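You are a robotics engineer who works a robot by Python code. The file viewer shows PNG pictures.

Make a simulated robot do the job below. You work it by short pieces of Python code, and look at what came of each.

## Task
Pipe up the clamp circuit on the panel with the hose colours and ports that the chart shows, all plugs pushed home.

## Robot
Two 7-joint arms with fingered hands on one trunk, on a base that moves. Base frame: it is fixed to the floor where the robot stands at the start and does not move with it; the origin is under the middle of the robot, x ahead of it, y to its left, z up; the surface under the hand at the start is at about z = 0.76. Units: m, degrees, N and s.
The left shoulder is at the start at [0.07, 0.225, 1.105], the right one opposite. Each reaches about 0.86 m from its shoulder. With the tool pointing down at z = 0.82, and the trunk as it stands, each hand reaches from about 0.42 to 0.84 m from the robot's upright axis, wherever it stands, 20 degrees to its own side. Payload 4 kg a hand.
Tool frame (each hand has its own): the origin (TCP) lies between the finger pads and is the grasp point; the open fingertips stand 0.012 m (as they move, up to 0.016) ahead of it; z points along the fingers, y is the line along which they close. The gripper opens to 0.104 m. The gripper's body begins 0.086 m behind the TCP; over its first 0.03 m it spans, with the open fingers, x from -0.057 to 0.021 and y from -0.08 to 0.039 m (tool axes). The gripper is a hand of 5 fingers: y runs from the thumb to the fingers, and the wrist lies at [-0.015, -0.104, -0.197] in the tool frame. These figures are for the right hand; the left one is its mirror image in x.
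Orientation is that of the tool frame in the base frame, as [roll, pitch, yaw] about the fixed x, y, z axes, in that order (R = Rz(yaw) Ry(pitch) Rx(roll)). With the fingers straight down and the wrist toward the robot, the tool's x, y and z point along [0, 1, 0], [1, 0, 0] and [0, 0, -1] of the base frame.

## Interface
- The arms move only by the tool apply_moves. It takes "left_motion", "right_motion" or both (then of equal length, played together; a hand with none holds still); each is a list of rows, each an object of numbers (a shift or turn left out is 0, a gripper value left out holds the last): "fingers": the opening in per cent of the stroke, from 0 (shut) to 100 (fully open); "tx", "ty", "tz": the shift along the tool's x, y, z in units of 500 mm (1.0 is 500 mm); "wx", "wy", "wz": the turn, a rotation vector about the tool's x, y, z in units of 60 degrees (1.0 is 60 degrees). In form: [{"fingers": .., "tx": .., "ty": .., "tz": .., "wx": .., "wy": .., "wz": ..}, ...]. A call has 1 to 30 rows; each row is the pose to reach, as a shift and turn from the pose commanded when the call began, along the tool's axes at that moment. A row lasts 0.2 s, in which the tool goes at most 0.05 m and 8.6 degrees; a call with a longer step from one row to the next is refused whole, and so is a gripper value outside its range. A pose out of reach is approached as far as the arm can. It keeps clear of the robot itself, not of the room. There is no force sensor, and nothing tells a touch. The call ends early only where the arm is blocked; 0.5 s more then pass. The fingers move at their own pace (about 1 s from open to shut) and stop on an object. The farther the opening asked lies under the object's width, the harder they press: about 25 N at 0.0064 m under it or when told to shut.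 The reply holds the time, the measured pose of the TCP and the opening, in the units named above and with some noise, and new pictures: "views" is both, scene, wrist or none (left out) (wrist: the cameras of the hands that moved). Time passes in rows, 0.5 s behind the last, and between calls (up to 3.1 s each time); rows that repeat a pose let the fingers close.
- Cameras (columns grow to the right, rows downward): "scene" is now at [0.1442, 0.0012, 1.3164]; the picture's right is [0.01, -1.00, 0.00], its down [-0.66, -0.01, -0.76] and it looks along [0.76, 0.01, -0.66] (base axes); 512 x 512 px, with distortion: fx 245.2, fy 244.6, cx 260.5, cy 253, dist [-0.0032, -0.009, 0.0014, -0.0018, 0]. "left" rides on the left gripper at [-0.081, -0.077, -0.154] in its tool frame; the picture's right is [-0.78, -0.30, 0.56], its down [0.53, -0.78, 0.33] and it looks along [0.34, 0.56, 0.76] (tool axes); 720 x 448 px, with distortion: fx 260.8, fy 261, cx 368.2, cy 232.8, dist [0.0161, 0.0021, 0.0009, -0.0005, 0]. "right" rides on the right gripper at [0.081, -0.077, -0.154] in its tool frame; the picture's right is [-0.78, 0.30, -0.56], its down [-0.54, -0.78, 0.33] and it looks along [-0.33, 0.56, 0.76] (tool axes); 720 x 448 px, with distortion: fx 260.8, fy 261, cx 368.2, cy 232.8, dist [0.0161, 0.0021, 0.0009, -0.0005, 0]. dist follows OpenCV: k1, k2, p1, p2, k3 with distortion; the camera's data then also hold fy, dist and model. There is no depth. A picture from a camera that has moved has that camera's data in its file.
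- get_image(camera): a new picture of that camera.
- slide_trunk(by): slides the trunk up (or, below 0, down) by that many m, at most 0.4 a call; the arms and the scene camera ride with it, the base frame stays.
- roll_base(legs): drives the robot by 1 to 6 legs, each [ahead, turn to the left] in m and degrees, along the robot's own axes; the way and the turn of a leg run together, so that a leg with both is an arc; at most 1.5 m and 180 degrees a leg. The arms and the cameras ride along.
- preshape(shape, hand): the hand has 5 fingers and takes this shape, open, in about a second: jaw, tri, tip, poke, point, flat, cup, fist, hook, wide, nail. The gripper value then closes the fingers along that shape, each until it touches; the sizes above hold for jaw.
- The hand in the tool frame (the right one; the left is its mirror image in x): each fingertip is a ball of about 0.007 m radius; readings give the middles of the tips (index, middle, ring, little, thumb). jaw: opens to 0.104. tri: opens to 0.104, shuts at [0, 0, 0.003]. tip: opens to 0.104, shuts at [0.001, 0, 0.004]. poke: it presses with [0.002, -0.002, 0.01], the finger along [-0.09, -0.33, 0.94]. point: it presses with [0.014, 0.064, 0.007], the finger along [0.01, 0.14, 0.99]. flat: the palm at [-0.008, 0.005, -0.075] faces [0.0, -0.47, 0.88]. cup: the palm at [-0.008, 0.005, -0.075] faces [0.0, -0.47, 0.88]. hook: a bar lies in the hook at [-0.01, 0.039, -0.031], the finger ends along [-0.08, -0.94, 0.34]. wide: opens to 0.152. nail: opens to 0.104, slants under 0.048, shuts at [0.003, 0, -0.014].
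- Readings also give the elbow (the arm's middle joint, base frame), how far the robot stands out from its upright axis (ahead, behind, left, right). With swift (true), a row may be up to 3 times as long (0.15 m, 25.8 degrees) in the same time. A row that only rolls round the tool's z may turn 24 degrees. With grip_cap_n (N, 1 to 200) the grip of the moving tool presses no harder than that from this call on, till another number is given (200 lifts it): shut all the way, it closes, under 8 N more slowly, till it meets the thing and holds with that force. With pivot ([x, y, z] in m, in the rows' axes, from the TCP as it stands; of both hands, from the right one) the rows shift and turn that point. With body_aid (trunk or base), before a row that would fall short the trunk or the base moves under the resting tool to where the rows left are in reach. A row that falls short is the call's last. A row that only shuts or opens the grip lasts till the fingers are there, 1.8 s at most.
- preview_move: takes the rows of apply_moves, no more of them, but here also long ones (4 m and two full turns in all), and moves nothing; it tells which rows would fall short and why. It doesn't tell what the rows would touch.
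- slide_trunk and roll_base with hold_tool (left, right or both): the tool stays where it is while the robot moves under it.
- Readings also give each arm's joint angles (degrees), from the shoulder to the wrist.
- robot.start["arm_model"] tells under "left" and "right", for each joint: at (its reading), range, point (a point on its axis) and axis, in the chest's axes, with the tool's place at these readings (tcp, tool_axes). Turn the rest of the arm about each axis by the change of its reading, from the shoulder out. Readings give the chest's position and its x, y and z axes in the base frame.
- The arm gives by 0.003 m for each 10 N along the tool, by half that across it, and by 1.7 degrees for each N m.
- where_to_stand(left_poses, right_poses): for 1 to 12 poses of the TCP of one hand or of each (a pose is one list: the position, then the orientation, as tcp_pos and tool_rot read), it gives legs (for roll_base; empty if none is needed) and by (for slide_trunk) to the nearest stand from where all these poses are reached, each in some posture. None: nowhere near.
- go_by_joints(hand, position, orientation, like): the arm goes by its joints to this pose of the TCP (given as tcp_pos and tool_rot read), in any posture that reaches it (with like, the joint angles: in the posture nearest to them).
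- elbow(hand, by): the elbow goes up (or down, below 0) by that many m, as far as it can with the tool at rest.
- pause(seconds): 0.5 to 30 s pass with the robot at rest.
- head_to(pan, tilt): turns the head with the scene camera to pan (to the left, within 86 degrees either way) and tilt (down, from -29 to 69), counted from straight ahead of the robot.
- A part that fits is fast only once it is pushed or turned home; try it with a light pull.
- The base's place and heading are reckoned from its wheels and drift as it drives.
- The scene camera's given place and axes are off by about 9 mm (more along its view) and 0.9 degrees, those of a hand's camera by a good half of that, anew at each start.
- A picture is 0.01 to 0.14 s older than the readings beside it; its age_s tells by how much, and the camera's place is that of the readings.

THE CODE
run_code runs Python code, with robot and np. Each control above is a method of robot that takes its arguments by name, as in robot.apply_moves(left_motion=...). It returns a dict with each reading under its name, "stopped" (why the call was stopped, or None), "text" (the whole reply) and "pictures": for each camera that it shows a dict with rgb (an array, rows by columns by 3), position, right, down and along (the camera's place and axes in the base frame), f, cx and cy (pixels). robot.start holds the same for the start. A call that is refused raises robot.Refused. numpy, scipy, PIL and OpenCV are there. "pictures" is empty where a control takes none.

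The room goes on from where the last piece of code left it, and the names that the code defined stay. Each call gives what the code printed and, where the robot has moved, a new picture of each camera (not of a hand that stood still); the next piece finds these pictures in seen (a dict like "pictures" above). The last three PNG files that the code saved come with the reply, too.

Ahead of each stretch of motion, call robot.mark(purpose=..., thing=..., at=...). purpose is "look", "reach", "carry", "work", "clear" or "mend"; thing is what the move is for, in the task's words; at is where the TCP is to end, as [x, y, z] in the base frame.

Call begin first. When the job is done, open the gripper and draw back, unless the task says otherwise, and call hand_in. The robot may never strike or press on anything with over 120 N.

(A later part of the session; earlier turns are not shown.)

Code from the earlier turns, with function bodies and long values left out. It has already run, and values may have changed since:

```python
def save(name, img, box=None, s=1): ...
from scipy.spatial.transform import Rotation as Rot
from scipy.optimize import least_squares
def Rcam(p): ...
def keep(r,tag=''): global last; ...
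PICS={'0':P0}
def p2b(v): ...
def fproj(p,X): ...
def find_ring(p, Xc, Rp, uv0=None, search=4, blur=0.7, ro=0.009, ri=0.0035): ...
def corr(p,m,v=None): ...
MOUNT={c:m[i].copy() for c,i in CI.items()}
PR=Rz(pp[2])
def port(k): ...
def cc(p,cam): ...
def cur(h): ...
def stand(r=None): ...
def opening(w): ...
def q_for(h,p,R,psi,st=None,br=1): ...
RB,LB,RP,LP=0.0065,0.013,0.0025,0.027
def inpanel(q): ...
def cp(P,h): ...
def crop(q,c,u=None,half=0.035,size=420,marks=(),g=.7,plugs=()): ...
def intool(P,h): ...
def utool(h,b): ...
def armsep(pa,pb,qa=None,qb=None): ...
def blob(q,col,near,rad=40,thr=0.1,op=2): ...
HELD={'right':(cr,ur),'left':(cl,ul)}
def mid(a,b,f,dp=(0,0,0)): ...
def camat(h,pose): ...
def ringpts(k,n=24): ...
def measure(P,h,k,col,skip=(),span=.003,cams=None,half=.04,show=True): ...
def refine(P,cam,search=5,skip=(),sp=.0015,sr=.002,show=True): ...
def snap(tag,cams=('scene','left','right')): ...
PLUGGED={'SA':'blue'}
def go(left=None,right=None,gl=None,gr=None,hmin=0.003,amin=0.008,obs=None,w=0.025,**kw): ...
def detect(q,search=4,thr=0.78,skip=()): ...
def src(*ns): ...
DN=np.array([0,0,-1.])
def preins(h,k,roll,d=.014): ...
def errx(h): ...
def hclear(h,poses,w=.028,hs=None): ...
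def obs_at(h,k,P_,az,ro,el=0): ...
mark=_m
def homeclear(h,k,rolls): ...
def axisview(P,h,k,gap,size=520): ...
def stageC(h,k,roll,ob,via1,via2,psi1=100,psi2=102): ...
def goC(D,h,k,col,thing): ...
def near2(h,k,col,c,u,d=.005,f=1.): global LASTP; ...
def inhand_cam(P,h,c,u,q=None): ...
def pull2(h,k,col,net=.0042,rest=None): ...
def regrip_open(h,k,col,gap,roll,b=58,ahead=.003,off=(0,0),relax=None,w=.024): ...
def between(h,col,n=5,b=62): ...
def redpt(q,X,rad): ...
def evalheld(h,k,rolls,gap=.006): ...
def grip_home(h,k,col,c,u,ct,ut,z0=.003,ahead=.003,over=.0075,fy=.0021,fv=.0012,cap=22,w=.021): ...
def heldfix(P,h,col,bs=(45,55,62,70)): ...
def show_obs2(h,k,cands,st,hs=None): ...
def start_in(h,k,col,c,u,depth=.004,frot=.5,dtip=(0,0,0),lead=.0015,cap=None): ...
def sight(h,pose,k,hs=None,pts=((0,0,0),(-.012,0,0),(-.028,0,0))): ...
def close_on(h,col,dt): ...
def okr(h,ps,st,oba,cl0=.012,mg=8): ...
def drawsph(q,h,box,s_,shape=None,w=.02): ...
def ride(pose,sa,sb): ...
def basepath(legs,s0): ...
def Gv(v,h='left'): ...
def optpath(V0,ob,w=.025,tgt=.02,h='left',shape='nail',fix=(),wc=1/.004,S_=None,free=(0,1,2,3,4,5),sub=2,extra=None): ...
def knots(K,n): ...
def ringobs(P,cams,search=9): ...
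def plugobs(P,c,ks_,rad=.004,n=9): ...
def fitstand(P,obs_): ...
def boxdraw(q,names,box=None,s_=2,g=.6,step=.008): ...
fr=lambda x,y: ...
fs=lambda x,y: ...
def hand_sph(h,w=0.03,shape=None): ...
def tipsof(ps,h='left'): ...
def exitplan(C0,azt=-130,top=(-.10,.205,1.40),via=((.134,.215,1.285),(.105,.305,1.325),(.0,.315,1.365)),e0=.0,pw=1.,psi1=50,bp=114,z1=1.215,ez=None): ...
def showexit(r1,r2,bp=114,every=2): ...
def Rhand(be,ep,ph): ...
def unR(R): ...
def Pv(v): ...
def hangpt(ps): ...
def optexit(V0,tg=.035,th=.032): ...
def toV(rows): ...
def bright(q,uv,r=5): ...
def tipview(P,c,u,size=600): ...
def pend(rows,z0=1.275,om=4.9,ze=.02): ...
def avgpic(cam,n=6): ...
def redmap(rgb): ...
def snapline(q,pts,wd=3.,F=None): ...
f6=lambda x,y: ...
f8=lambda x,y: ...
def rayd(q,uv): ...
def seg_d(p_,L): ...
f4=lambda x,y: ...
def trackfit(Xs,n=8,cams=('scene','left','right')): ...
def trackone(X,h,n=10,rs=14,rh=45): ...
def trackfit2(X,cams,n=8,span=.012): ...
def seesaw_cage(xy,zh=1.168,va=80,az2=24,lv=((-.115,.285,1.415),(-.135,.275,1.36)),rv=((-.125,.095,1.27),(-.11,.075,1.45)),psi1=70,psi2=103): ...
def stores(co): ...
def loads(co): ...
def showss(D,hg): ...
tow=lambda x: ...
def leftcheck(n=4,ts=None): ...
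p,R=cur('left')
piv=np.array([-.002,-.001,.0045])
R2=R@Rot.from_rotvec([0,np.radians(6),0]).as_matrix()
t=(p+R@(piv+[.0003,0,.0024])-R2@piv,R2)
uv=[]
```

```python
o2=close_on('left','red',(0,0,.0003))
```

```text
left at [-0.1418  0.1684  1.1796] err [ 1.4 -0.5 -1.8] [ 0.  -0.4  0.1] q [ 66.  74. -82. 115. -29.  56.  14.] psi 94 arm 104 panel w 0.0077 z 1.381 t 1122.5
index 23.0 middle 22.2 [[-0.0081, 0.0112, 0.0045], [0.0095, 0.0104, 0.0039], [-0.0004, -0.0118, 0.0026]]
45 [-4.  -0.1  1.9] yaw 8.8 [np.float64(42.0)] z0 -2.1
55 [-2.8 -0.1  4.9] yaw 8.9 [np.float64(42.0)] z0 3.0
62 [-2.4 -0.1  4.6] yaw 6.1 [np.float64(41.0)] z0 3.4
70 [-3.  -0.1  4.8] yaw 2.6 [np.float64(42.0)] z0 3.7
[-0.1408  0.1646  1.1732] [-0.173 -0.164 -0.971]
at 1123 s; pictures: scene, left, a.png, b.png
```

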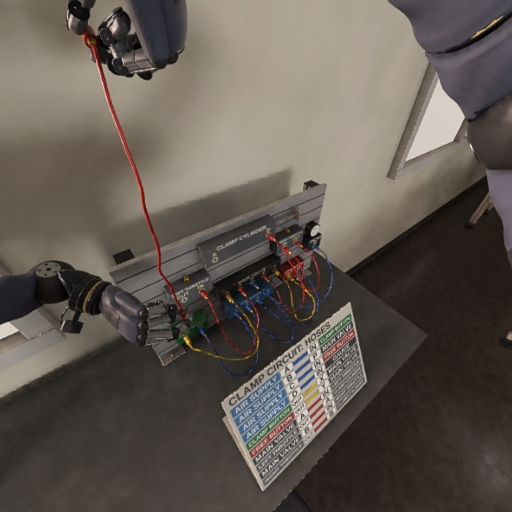

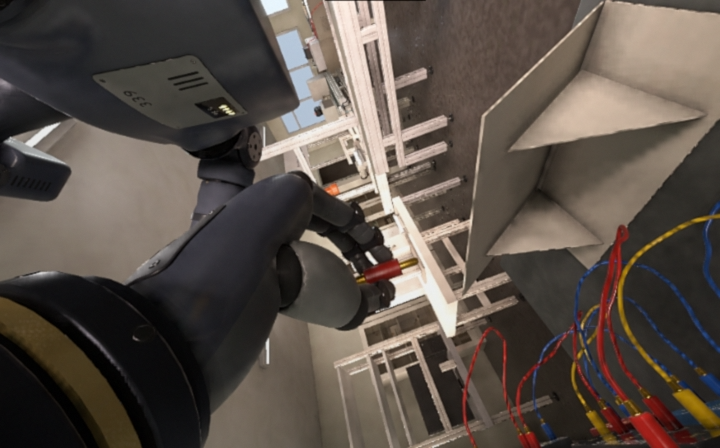

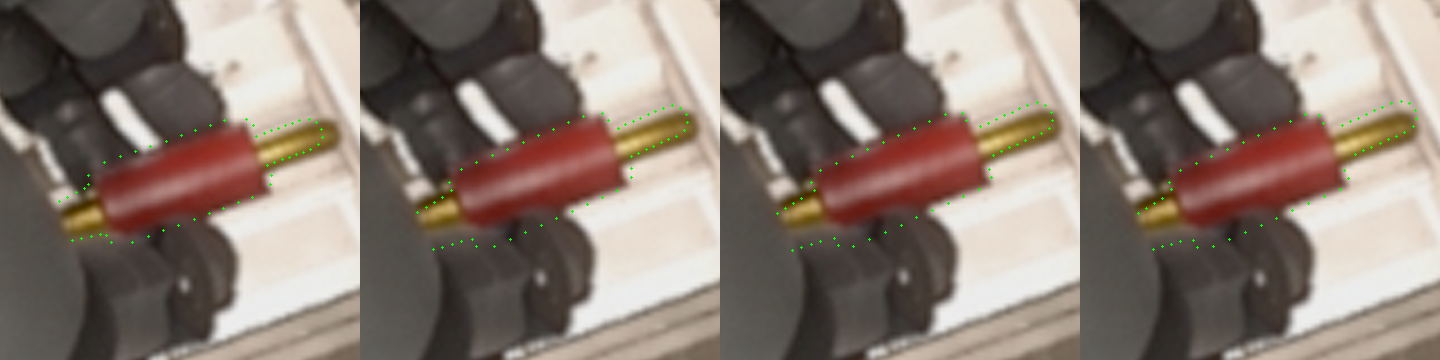

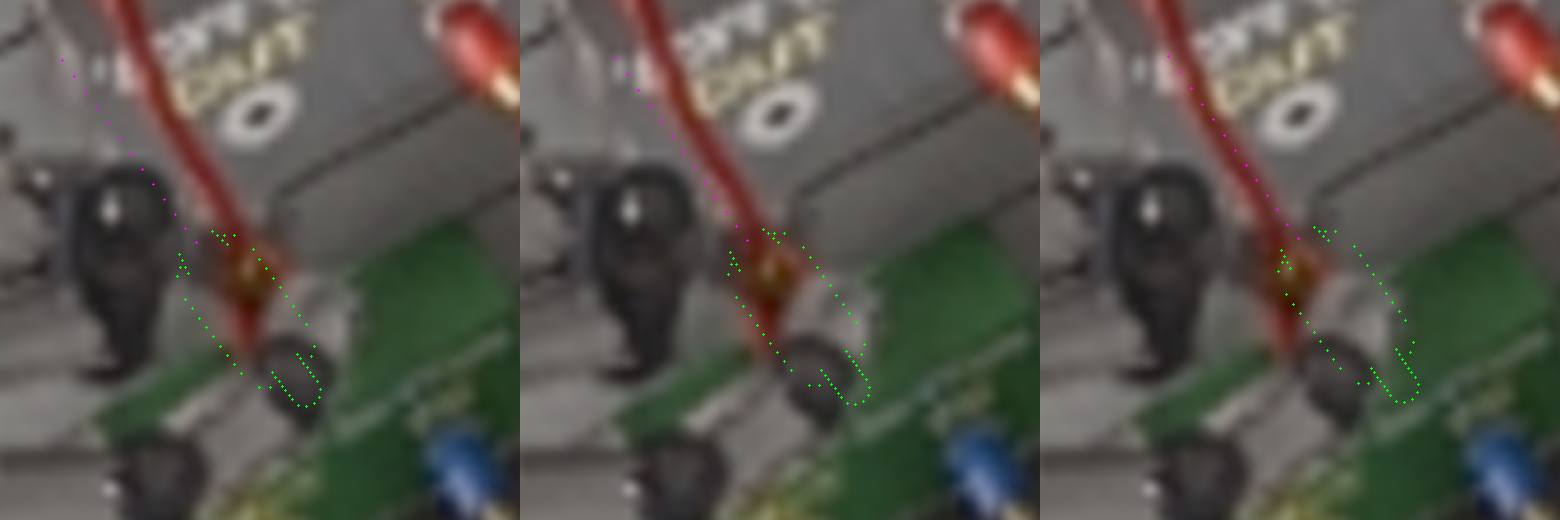

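```python
u_=utool('left',64);u_[1]=.07;HELD['left']=(np.array([-.0027,-.0003,.0048]),u_/np.linalg.norm(u_))
u_=utool('right',61);u_[1]=-.06;HELD['right']=(np.array([.0025,-.0012,.0036]),u_/np.linalg.norm(u_))
evalheld('left','LO',(15,25,35),gap=0.);homeclear('left','LO',(25,35))
for P_,az,ro,el in(([-.115,.165,.06],27,57,0),([-.115,.165,.09],27,52,0),([-.115,.15,.10],28,48,0),([-.12,.15,.08],30,50,0),([-.11,.14,.11],28,45,-5)):
    show_obs2('right','LO',[(P_,az,ro,el)],stand());print(sight('right',obs_at('right','LO',P_,az,ro,el),'LO'))
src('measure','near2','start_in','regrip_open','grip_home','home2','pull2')
```

```text
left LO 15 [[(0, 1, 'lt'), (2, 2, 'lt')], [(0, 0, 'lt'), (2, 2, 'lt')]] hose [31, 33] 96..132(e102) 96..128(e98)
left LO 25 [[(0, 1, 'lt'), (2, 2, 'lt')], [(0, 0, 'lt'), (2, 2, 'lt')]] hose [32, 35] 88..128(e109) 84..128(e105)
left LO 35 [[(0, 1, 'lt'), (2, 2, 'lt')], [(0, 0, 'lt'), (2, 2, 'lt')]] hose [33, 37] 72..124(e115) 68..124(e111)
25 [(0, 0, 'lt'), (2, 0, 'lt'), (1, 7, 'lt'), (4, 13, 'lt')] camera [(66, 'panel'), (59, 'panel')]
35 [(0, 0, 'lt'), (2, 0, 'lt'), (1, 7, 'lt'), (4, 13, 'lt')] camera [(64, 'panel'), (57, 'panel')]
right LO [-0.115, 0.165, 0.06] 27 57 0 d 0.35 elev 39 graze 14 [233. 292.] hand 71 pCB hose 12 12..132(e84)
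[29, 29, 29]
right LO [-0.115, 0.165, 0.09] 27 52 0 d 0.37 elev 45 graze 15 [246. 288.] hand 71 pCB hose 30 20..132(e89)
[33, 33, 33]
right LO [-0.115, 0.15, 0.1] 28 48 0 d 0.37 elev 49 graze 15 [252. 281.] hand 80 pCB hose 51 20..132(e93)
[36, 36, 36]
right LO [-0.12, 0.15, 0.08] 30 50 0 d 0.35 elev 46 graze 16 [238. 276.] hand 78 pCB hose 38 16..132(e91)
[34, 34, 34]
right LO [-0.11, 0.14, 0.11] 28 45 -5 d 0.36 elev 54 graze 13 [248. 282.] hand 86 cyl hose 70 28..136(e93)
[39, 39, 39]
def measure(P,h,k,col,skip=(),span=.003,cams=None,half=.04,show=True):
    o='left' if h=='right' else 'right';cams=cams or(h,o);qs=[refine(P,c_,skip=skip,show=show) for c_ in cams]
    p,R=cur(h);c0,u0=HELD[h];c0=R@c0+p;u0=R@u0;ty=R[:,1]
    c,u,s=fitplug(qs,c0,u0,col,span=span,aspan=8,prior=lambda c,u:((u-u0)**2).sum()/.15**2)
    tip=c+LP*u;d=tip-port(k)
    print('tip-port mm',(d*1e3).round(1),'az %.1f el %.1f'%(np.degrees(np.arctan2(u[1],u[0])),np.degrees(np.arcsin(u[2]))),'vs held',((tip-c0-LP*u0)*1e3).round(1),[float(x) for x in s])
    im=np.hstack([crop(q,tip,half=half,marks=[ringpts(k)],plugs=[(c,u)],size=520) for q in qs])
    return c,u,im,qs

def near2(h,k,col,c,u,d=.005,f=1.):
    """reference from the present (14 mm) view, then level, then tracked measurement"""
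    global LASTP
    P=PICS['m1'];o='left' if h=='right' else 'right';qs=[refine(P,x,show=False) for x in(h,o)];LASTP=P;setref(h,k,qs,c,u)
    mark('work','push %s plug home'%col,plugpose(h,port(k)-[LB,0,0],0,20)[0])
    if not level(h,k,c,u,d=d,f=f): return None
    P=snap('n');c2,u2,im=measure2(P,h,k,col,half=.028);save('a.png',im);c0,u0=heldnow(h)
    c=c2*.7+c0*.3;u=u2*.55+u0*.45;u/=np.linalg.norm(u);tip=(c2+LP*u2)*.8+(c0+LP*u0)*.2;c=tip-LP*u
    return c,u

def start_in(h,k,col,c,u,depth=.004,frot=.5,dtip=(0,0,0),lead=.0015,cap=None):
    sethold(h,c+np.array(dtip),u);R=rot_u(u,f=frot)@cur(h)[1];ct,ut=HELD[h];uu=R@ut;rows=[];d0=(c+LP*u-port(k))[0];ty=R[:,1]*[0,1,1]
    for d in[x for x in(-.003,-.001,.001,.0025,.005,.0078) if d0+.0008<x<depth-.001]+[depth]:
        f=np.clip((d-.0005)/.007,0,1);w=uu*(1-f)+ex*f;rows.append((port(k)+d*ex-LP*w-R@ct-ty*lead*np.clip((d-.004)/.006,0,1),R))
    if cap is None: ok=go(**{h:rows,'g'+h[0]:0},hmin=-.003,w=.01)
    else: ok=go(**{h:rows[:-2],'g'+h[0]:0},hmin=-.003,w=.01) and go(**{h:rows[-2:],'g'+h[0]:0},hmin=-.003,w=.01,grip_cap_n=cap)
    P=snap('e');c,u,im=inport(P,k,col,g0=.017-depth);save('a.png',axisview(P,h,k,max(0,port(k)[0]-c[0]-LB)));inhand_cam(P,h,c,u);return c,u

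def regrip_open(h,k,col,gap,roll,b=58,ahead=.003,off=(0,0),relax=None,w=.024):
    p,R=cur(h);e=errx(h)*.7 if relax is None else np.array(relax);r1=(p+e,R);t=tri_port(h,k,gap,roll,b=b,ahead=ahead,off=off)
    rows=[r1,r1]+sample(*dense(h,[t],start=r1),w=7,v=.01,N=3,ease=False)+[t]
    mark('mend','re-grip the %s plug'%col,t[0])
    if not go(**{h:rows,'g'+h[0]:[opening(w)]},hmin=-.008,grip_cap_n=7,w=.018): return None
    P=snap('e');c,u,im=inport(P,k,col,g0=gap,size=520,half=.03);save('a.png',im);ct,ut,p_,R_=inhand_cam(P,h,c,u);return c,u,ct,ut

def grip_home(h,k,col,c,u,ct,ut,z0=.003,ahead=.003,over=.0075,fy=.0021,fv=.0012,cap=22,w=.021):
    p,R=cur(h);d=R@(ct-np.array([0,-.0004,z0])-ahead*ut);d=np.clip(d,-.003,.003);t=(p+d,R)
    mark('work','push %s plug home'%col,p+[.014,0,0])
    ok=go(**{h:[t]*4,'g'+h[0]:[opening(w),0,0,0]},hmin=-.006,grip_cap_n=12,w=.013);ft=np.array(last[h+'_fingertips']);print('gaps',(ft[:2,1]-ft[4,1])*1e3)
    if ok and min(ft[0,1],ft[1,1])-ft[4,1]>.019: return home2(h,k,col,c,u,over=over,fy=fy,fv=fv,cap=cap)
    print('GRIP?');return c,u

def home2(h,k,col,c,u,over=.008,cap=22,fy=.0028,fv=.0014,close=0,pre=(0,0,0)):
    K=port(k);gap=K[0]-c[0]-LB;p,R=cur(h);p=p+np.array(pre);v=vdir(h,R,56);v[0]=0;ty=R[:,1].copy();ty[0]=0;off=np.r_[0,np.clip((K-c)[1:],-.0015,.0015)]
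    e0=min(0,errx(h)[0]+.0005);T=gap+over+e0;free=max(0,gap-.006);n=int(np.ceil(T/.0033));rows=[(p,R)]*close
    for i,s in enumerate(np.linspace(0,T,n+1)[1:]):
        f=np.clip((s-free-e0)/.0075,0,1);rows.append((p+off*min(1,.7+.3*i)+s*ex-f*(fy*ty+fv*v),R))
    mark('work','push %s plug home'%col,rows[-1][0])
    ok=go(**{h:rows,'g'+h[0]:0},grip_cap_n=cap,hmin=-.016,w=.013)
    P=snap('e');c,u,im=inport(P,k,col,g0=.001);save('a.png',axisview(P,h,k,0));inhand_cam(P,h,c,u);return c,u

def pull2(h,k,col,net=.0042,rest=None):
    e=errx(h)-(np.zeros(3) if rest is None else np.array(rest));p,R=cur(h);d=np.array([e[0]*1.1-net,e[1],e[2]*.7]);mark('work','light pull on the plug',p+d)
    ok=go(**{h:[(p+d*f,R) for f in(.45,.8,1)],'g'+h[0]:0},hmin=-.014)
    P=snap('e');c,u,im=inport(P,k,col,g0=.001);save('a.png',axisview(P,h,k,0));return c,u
at 1123 s; pictures: none, as the robot has not moved
```

```python
for P_,az,ro,el in(([-.115,.155,.075],28,55,0),([-.115,.14,.08],30,55,0),([-.11,.13,.085],32,55,0)):
    show_obs2('right','LO',[(P_,az,ro,el)],stand());ob=obs_at('right','LO',P_,az,ro,el);pl=preins('left','LO',28);print(sight('right',ob,'LO'),'sep',armsep(pl,ob,q_for('left',*pl,100),q_for('right',*ob,70)))
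    cam=camat('right',ob)['position'];S_=hand_sph('left',.01);Pw=S_[:,:3]@pl[1].T+pl[0]
    for tgt in(port('LO'),port('LO')-[.02,0,0]):
        v=cam-tgt;Lv=np.linalg.norm(v);v/=Lv;t=np.clip((Pw-tgt)@v,0,Lv);dd=np.linalg.norm(Pw-tgt-np.outer(t,v),axis=1)-S_[:,3];print('   own hand in sight line',int(dd.min()*1e3),dd.argmin(),end='')
    print()
ob=obs_at('right','LO',[-.115,.145,.08],30,55);print(cur('left')[0],cur('right')[0],ob[0],preins('left','LO',28)[0])
D=stageC('left','LO',28,ob,[np.array([-.105,.165,1.125])],[np.array([-.105,.05,1.42]),np.array([-.115,-.012,1.25])],psi1=100,psi2=75)
print(hclear('left',D['left'],.013),hclear('right',D['right'],.013))
```

```text
right LO [-0.115, 0.155, 0.075] 28 55 0 d 0.35 elev 43 graze 14 [242. 281.] hand 73 pCB hose 26 16..132(e87)
[32, 32, 32] sep 0.11624358128819345
   own hand in sight line 31 0   own hand in sight line 13 0
right LO [-0.115, 0.14, 0.08] 30 55 0 d 0.34 elev 45 graze 14 [248. 266.] hand 78 pCB hose 42 20..132(e87)
[34, 34, 34] sep 0.10106437615936853
   own hand in sight line 31 0   own hand in sight line 13 0
right LO [-0.11, 0.13, 0.085] 32 55 0 d 0.34 elev 47 graze 13 [256. 257.] hand 78 pCB hose 52 20..132(e86)
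[35, 35, 35] sep 0.09079361020709945
   own hand in sight line 31 0   own hand in sight line 13 0
[-0.1418  0.1684  1.1796] [-0.0859  0.154   1.5867] [-0.115  -0.015   1.1278] [-0.0455  0.132   1.0503]
way (np.float64(0.032567553643489476), -0.04, 0.01)
way (np.float64(0.09121879242020949), 0, 0.01)
left n 18 min mg 18 arm 103 hand 30 minq6 57 end q [  77.   35. -100.  111. -122.   97.   38.]
right n 18 min mg 22 arm 184 hand 87 minq6 61 end q [ 77.  30. -85.  87. -83.  61. -79.]
sep 106
0 dist 0.412 ends 0.381 low 1.193 xmin -0.166 clear L 20 R 24 room 165 lt
2 dist 0.385 ends 0.355 low 1.180 xmin -0.208 clear L 22 R 20 room 164 lt
4 dist 0.354 ends 0.326 low 1.163 xmin -0.236 clear L 24 R 19 room 165 lt
6 dist 0.322 ends 0.299 low 1.146 xmin -0.248 clear L 26 R 19 room 156 lt
8 dist 0.292 ends 0.274 low 1.128 xmin -0.242 clear L 27 R 20 room 125 lt
10 dist 0.267 ends 0.256 low 1.109 xmin -0.232 clear L 28 R 22 room 92 lt
12 dist 0.239 ends 0.234 low 1.090 xmin -0.232 clear L 28 R 23 room 81 lt
14 dist 0.206 ends 0.207 low 1.055 xmin -0.231 clear L 28 R 24 room 50 chart
16 dist 0.182 ends 0.186 low 1.011 xmin -0.228 clear L 28 R 24 room 30 chart
17 dist 0.177 ends 0.182 low 1.002 xmin -0.227 clear L 28 R 24 room 30 chart
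31 37
[157, 153, 148, 142, 137, 131, 122, 112, 102, 92, 83, 74, 66, 57, 48, 39, 34, 31] [493, 472, 442, 413, 383, 353, 322, 292, 261, 230, 199, 169, 142, 112, 83, 57, 42, 37]
at 1123 s; pictures: none, as the robot has not moved
```

```python
r=goC(D,'left','LO','red','red plug to left throttle OUT')
if r is not None:
    c,u=r;P=PICS['m1'];_=inhand_cam(P,'left',c,u,q=refine(P,'left',show=False));print(last['left_fingertips'],last['right_fingertips'])
```

```text
left at [-0.0455  0.132   1.0503] err [-0.2  0.   0.1] [ 0.2 -0.2  0.3] q [  88.   32. -112.  110. -116.   89.   42.] psi 103 arm 128 panel w 0.0077 z 1.381 t 1126.7
right at [-0.115  -0.015   1.1278] err [ 0.2 -0.8  0.5] [-0.1 -0.   0. ] q [ 67.  28. -71.  86. -93.  70. -78.] psi 71 arm 221 cyl w 0.0069 z 1.381 t 1126.7
left no rings
right CA shift [-0.3  0.4  0.2] [0.01 0.   0.01] res 0.01
tip-port mm [-13.8  -1.1   4.2] az -4.2 el 6.1 vs held [ 0.2 -1.1  4.2] [66.0, 45.0]
left no rings
in hand [-3.4  0.4  3.4] z0 2.0 b 67.3 yaw -2.7 tips(i,m,t) s [  4.2 -12.2  -2.5] v [ 0.8 -5.4 -0.4] y [ 10.8  10.  -12.2] hand-cmd [ 0.4 -0.5  0.3]
[[-0.0081, 0.0112, 0.0045], [0.0095, 0.0104, 0.0039], [0.0256, -0.0063, -0.0607], [0.0367, -0.0066, -0.0669], [-0.0004, -0.0118, 0.0026]] [[0.0089, 0.01, 0.0039], [-0.0088, 0.01, 0.0044], [-0.0246, -0.0057, -0.0603], [-0.0368, -0.0067, -0.0667], [-0.0005, -0.014, 0.0031]]
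at 1127 s; pictures: scene, right, left, a.png
```

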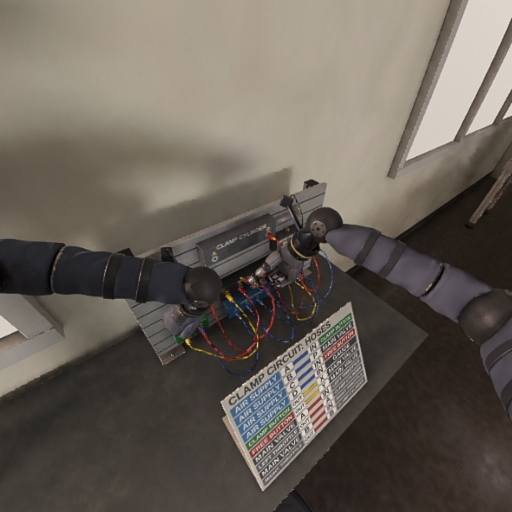

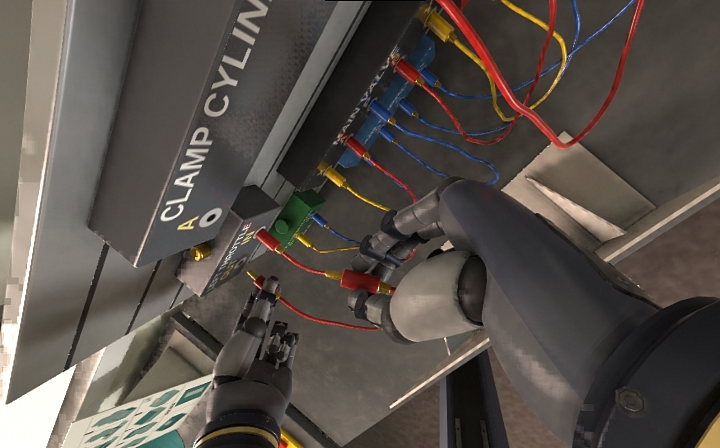

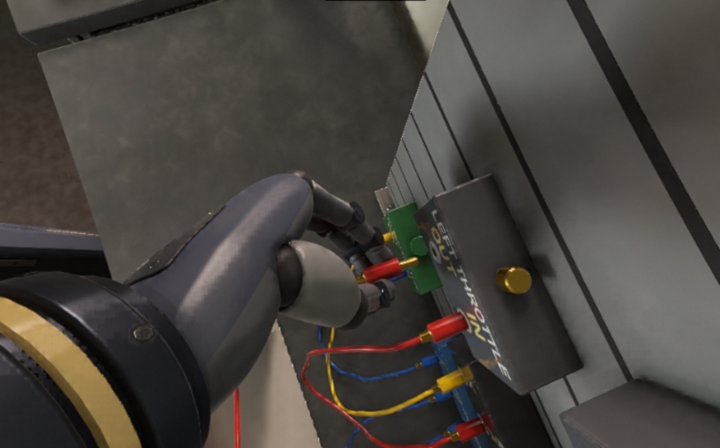

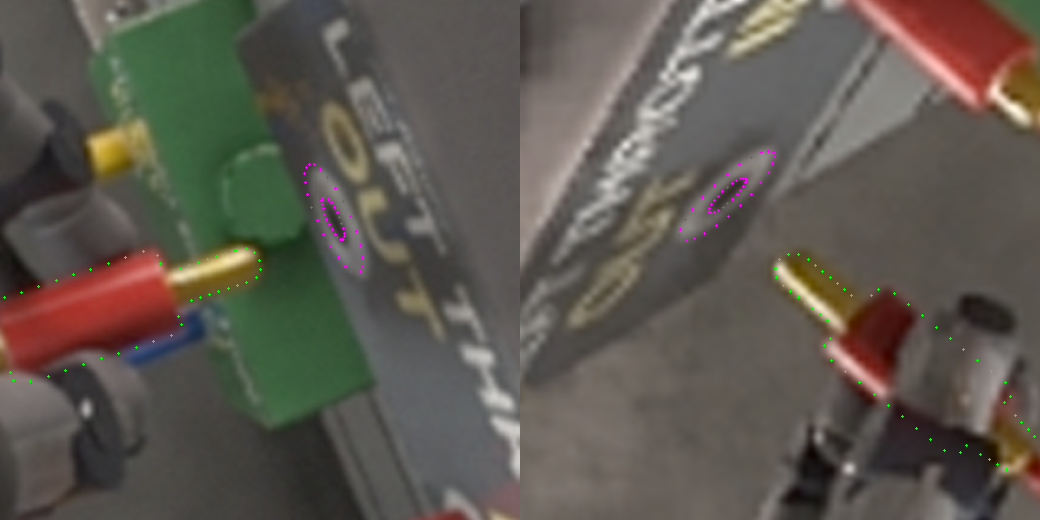

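```python
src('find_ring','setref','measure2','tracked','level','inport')
for cn in('left','right'):
    q=cc(P[cn],cn);print(cn,find_ring(q,p2b(port('LO')),PR,search=5,ro=.0092),fproj(q,p2b(port('LO'))))
save('a.png',np.hstack([crop(cp(P,cn),port('LO'),half=.016,size=520,marks=[ringpts('LO')],g=.6) for cn in('left','right')]))
```

```text
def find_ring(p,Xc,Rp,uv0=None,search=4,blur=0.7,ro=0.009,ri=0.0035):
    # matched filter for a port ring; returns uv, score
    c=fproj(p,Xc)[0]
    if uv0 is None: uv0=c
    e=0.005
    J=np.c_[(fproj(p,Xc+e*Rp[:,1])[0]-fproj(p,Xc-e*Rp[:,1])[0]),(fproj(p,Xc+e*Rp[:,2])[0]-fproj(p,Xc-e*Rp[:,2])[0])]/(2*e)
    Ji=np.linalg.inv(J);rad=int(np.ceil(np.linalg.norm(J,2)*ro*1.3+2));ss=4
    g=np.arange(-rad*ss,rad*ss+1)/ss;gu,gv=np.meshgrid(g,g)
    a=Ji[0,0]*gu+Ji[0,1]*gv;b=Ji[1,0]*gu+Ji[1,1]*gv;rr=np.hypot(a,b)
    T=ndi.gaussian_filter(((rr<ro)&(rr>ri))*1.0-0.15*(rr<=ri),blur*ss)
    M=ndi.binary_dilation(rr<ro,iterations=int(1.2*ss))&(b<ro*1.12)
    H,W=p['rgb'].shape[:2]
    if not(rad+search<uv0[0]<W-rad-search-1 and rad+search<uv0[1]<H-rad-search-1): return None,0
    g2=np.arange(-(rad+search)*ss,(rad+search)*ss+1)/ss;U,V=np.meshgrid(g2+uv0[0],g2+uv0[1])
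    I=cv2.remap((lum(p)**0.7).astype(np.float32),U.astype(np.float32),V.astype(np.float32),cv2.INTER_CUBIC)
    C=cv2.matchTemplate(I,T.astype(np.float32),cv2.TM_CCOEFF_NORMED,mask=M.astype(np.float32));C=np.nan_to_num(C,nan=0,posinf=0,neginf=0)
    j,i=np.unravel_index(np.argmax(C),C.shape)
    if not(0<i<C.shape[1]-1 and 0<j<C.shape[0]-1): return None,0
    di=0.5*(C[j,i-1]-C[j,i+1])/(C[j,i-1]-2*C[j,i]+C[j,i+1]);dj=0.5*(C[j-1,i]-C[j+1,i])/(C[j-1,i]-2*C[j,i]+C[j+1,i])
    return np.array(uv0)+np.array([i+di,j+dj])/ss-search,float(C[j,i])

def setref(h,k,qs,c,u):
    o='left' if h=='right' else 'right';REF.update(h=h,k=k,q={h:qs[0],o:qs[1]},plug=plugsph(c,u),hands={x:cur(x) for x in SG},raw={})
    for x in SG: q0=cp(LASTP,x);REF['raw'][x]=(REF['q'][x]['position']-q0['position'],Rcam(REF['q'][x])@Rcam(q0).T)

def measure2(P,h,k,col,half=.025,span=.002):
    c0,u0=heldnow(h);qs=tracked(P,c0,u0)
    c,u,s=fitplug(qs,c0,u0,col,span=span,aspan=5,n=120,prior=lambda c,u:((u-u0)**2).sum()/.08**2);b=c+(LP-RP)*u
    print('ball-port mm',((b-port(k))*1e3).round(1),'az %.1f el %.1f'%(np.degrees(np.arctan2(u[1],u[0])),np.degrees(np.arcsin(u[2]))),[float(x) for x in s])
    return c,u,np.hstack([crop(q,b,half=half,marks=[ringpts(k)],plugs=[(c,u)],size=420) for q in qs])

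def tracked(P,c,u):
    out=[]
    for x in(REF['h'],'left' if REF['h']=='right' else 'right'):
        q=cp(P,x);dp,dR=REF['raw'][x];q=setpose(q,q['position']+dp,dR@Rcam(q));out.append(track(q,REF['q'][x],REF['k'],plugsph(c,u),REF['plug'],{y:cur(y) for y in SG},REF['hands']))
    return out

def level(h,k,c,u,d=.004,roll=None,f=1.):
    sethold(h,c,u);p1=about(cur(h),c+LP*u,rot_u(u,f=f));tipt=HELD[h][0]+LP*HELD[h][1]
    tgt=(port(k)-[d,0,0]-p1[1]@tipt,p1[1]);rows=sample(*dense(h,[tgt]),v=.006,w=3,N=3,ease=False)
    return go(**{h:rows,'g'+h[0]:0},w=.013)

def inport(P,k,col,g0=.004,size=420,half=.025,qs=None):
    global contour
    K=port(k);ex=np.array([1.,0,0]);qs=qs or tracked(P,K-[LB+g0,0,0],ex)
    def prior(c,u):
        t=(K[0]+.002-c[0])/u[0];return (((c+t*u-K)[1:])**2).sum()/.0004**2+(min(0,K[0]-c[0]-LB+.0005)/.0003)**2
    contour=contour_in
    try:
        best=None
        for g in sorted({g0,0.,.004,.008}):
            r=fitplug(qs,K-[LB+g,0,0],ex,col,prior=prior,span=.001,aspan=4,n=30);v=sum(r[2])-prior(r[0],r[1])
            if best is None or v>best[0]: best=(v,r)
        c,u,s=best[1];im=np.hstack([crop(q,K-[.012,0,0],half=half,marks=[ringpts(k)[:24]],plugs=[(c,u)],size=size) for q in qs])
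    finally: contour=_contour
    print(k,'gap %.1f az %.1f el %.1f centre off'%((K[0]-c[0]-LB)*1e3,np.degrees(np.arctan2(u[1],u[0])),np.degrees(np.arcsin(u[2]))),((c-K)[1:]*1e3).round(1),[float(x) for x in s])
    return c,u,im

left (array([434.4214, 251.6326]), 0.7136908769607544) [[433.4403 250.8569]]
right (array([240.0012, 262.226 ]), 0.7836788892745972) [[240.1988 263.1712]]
at 1127 s; pictures: a.png
```

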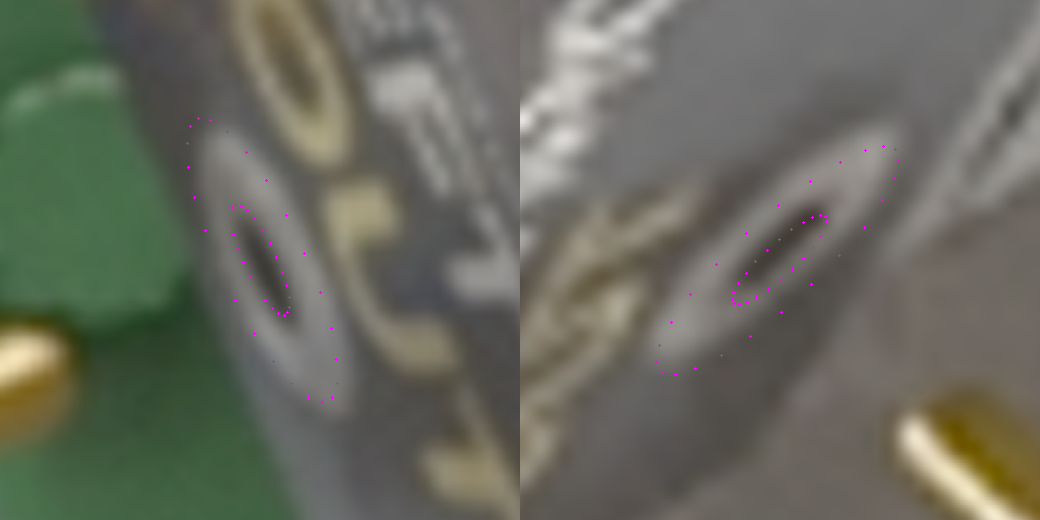

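```python
THR=.68
def refine(P,cam,search=5,skip=(),sp=.0015,sr=.002,show=True):
    p=P[cam];det=detect(cc(p,cam),search,thr=THR,skip=skip)
    if len(det)<1:
        print(cam,'no rings');return cp(P,cam)
    Xs=p2b(np.array([port(k) for k in det]));uv=np.array([d[0] for d in det.values()])
    f=lambda v:np.r_[v/np.array([sp]*3+[sr]*3),((fproj(corr(p,MOUNT[cam],v),Xs)-uv)/0.2).ravel()]
    s=least_squares(f,np.zeros(6),x_scale=.001,loss='soft_l1',f_scale=2)
    if show: print(cam,' '.join(det),'shift',(s.x[:3]@PR*1e3).round(1),np.degrees(s.x[3:]@PR).round(2),'res',np.abs(s.fun[6:]*.2).max().round(2))
    p['_det']=det;return inpanel(corr(p,MOUNT[cam],s.x))
c,u,im,qs_=measure(P,'left','LO','red',half=.03);save('b.png',im);_=inhand_cam(P,'left',c,u,q=qs_[0])
r=near2('left','LO','red',c,u,f=.8)
if r: c,u=r;print(((c+LP*u-port('LO'))*1e3).round(1),u.round(3))
```

```text
left LO shift [-0.4  0.7 -0.2] [0.01 0.01 0.  ] res 0.01
right CA LO shift [-0.5 -0.3  0.9] [0.02 0.05 0.07] res 0.11
tip-port mm [-14.1  -0.4   3.6] az -4.3 el 6.3 vs held [-0.1 -0.4  3.6] [66.0, 44.0]
in hand [-3.3  0.6  3.8] z0 2.5 b 67.4 yaw -2.8 tips(i,m,t) s [  4.2 -12.2  -2.5] v [ 1.2 -5.   0. ] y [ 10.6   9.8 -12.4] hand-cmd [-0.   0.3  0.1]
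left at [-0.0365  0.1305  1.0494] err [-0.3 -1.3 -0.4] [ 0.1 -0.4  0.2] q [  88.   33. -110.  106. -110.   88.   39.] psi 102 arm 120 panel w 0.0077 z 1.381 t 1127.7
track [ 0.3  0.  -0.3] ncc 0.87
track [ 0.  -0.2 -0.1] ncc 0.97
ball-port mm [-7.7 -0.7 -0. ] az -1.5 el 1.0 [67.0, 42.0]
[-5.2 -0.6 -0. ] [ 1.    -0.021  0.019]
at 1128 s; pictures: scene, left, b.png, a.png
```

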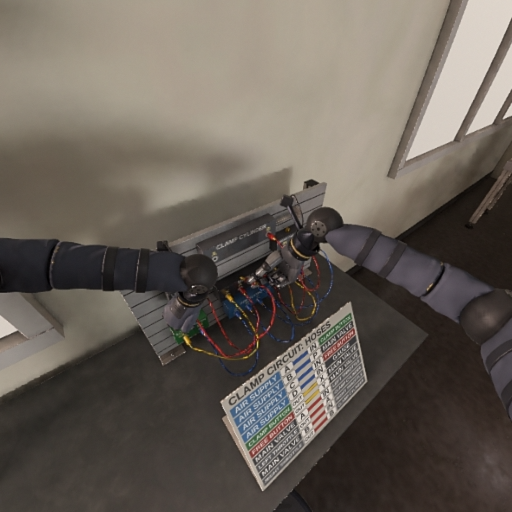

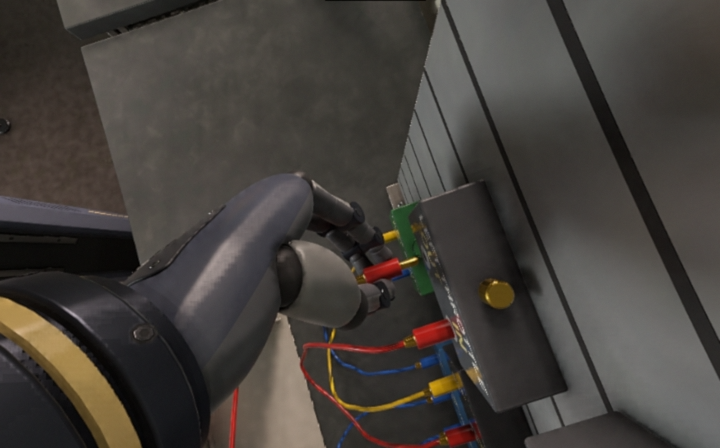

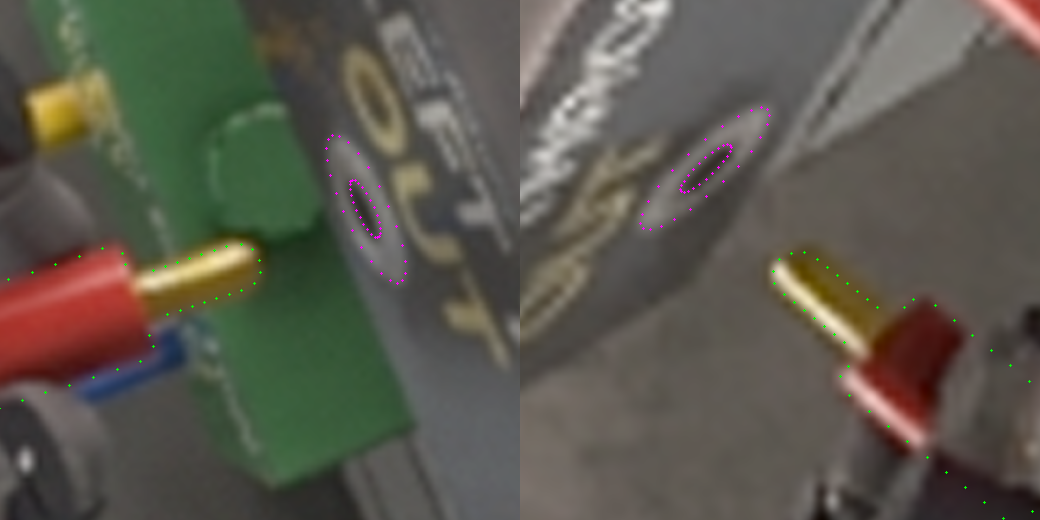

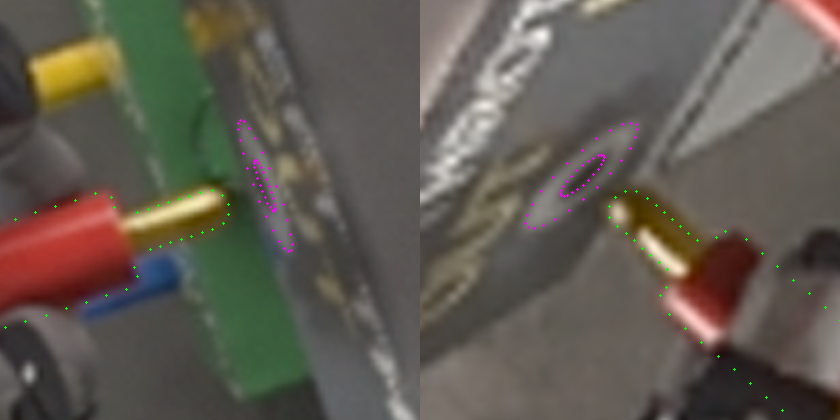

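```python
c,u=start_in('left','LO','red',c,u,depth=.0108,cap=7);print(last['left_fingertips'])
```

```text
left at [-0.0263  0.1304  1.05  ] err [-0.1 -0.6  0.9] [ 0.1 -0.2  0.1] q [  88.   34. -110.  105. -109.   87.   37.] psi 102 arm 116 panel w 0.0077 z 1.381 t 1129.0
left at [-0.0205  0.1292  1.0507] err [-2.5  0.3 -0. ] [ 0.1 -0.1  0. ] q [  88.   34. -110.  104. -109.   87.   36.] psi 102 arm 114 panel w 0.0089 z 1.381 t 1129.9
track [0.7 0.1 0. ] ncc 0.45
track [-0.1 -0.3 -0.2] ncc 0.95
LO gap 7.0 az -0.1 el -3.5 centre off [0.1 1.6] [42.0, 26.0]
track [0.7 0.1 0. ] ncc 0.45
track [-0.1 -0.3 -0.2] ncc 0.95
track [0.7 0.1 0. ] ncc 0.46
track [-0.1 -0.3 -0.2] ncc 0.95
in hand [-1.8  0.6  2.4] z0 1.5 b 63.8 yaw -0.5 tips(i,m,t) s [ 7.  -9.1 -2.3] v [ 1.8 -5.9 -1.2] y [ 11.4   8.9 -12.3] hand-cmd [-2.1  1.   0.4]
[[-0.0089, 0.012, 0.0039], [0.0089, 0.0095, 0.0037], [0.0249, -0.0057, -0.0653], [0.0377, -0.0056, -0.0695], [0.0009, -0.0117, 0.0024]]
at 1130 s; pictures: scene, left, a.png
```

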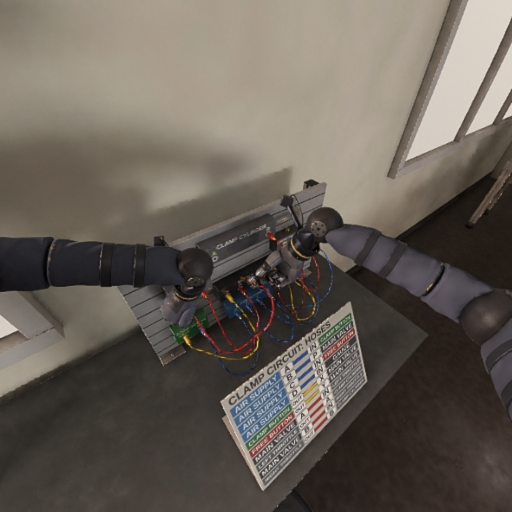

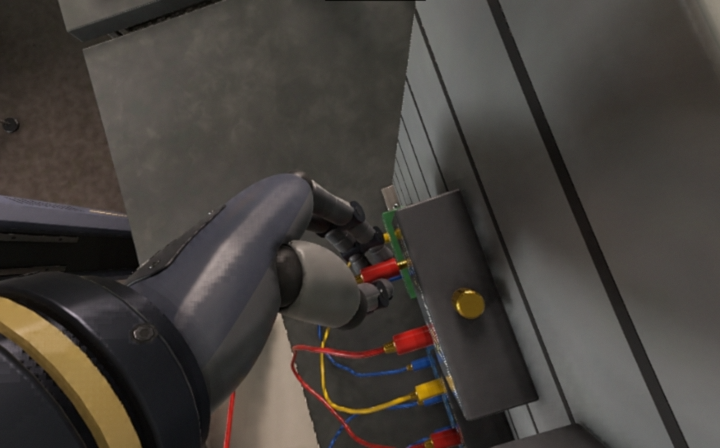

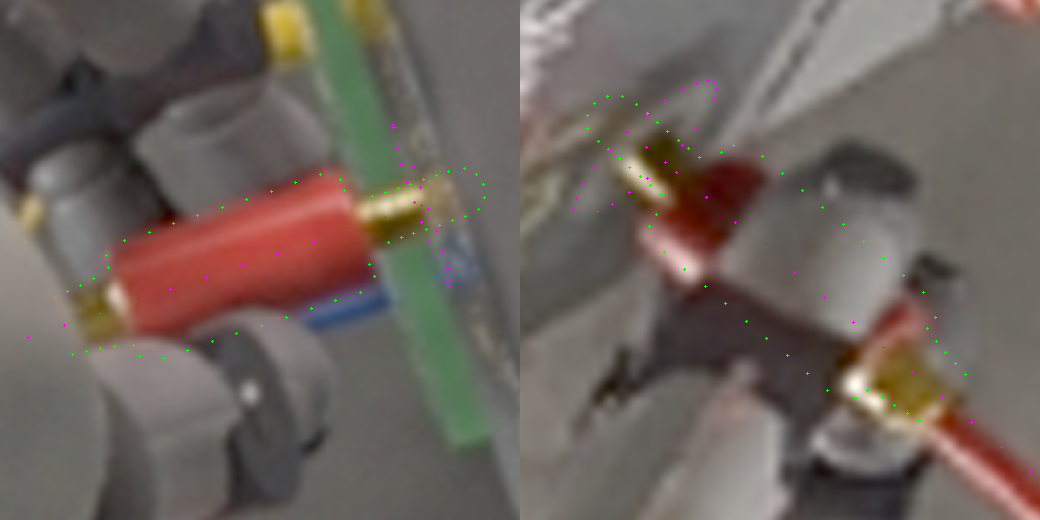

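```python
r=regrip_open('left','LO','red',.0068,28,b=58,ahead=.0038,off=(.0003,0),w=.021)
if r: c,u,ct,ut=r;save('b.png',axisview(PICS['e'],'left','LO',.0068))
```

```text
left at [-0.0255  0.1317  1.0505] err [-0.2  0.5  0.7] [-0.3 -0.4  0.1] q [  87.   31. -112.  107. -117.   91.   47.] psi 104 arm 121 panel w 0.0206 z 1.381 t 1131.5
track [ 0.4  0.1 -0.2] ncc 0.90
track [ 0.1 -0.3 -0.1] ncc 0.94
LO gap 7.4 az 1.4 el 1.7 centre off [-0.4 -0.6] [60.0, 26.0]
track [ 0.4  0.1 -0.3] ncc 0.90
track [ 0.  -0.3 -0.1] ncc 0.94
in hand [-2.1 -0.7  6.6] z0 5.4 b 59.9 yaw 0.5 tips(i,m,t) s [  4.4 -10.5  -4. ] v [ 6.  -2.7  2.2] y [ 18.1  17.9 -17.8] hand-cmd [-0.1  0.6  0.3]
track [ 0.4  0.1 -0.2] ncc 0.90
track [ 0.1 -0.3 -0.1] ncc 0.94
at 1131 s; pictures: scene, left, a.png, b.png
```

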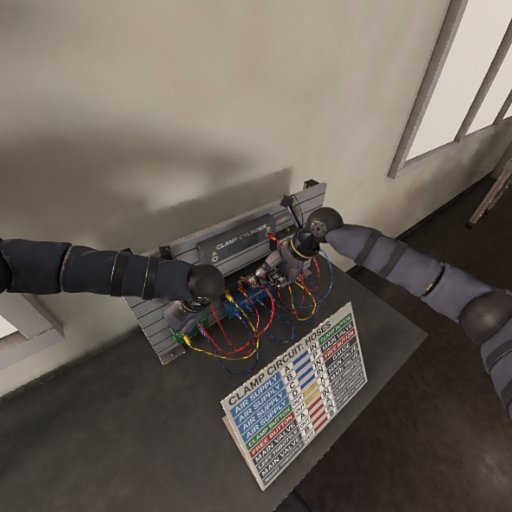

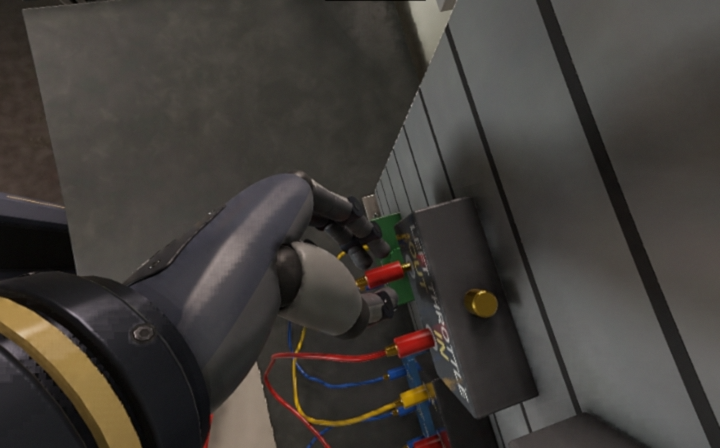

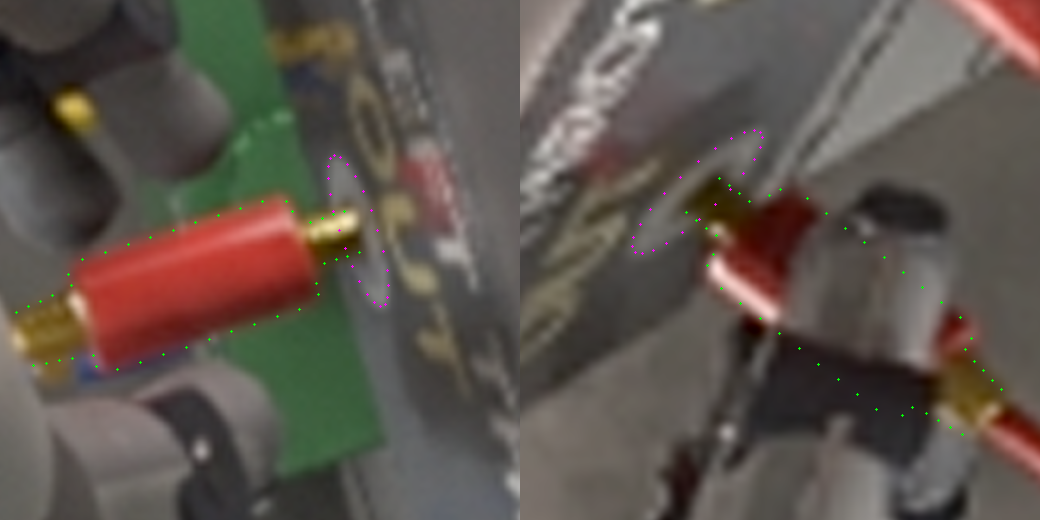

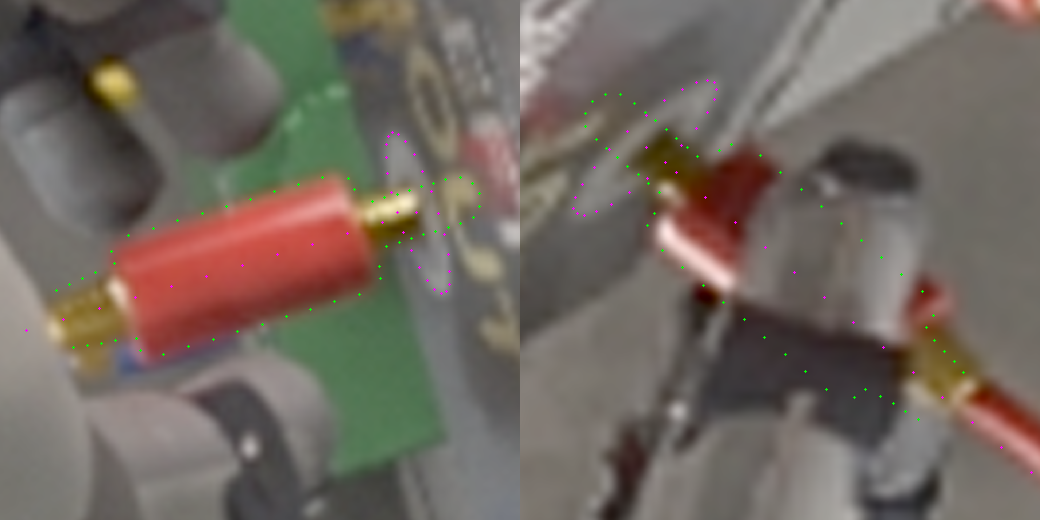

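```python
c,u=grip_home('left','LO','red',c,u,ct,ut,ahead=.004,z0=.0032,over=.008,fy=.0018,fv=.001);print(last['left_fingertips'])
```

```text
left at [-0.026   0.1305  1.049 ] err [ 1.  -0.9  0.6] [-0.3 -0.4  0. ] q [  87.   31. -112.  107. -117.   91.   47.] psi 104 arm 121 panel w 0.0083 z 1.381 t 1133.3
gaps [22.9 22.1]
left at [-0.0106  0.1289  1.0496] err [-6.7  1.8  0.3] [-0.1  0.   0.1] q [  87.   31. -112.  105. -116.   90.   45.] psi 104 arm 119 panel w 0.0067 z 1.381 t 1134.8
track [-0.6 -0.2  0. ] ncc 0.88
track [ 0.7 -0.9 -0.5] ncc 0.94
LO gap 1.0 az 0.2 el 1.5 centre off [-0.2 -0.4] [29.0, 24.0]
track [-0.6 -0.2  0. ] ncc 0.88
track [ 0.7 -0.9 -0.5] ncc 0.94
track [-0.6 -0.2  0. ] ncc 0.88
track [ 0.7 -0.9 -0.5] ncc 0.94
in hand [-1.6  0.2  4.8] z0 3.9 b 59.4 yaw -0.5 tips(i,m,t) s [  5.4 -10.5  -3.9] v [ 5.2 -4.5  1.5] y [ 10.3  10.4 -11.4] hand-cmd [-7.3  2.3  0.8]
[[-0.0089, 0.0105, 0.0031], [0.0097, 0.0106, 0.0034], [0.0252, -0.0039, -0.0647], [0.037, -0.0068, -0.0696], [0.0011, -0.0112, 0.0015]]
at 1135 s; pictures: scene, left, a.png
```

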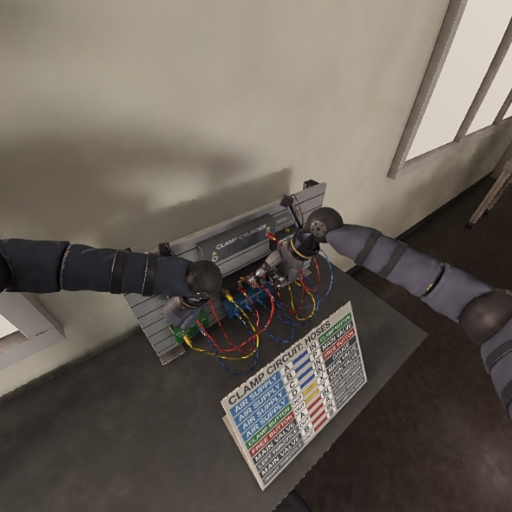

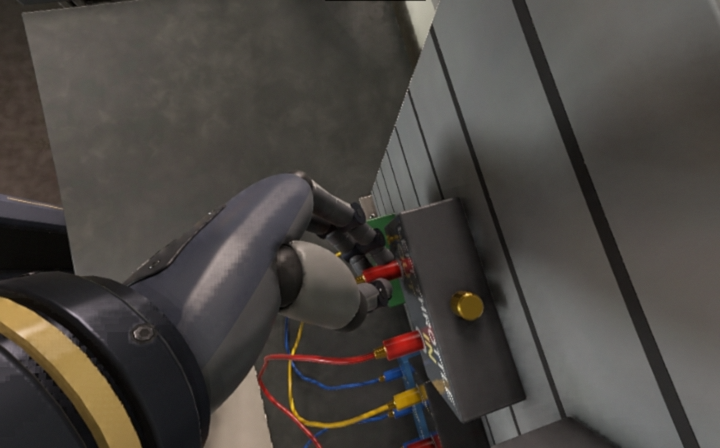

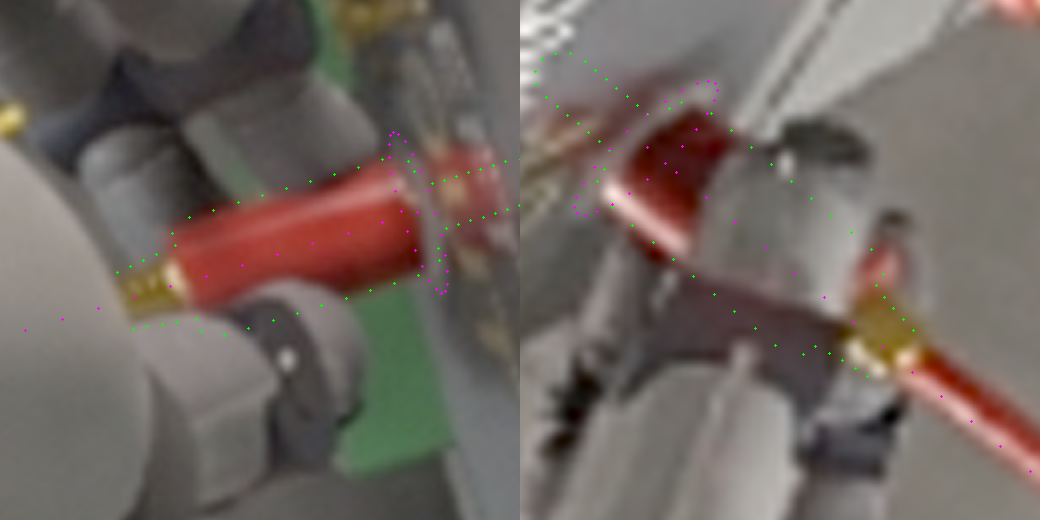

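```python
c,u=pull2('left','LO','red',net=.0038,rest=(0,0,.0004));print(errx('left'))
P=PICS['e'];o2,im2=heldfix(P,'right','red',bs=(52,60,68));save('b.png',im2);print(last['right_fingertips'])
```

```text
left at [-0.0218  0.1307  1.0495] err [3.4 0.7 0.8] [-0.1 -0.2  0.3] q [  87.   31. -112.  106. -116.   91.   46.] psi 104 arm 118 panel w 0.0064 z 1.380 t 1135.8
track [-0.2  0.1  0.2] ncc 0.88
track [ 0.4 -0.6 -0.2] ncc 0.94
LO gap 0.5 az 0.1 el 1.0 centre off [-0.1 -0.2] [27.0, 23.0]
track [-0.2  0.1  0.2] ncc 0.88
track [ 0.5 -0.6 -0.2] ncc 0.94
[0.0034 0.0007 0.0008]
52 [ 3.5 -1.4  2.9] yaw -1.6 [np.float64(63.0)] z0 0.2
60 [ 3.1 -1.3  3. ] yaw -4.8 [np.float64(63.0)] z0 1.2
68 [ 3.  -1.1  3.8] yaw -7.8 [np.float64(61.0)] z0 2.6
[[0.0096, 0.0101, 0.0038], [-0.0087, 0.0098, 0.0034], [-0.0246, -0.0057, -0.0603], [-0.0368, -0.0067, -0.0667], [0.0005, -0.0127, 0.0017]]
at 1136 s; pictures: scene, right, a.png, b.png
```

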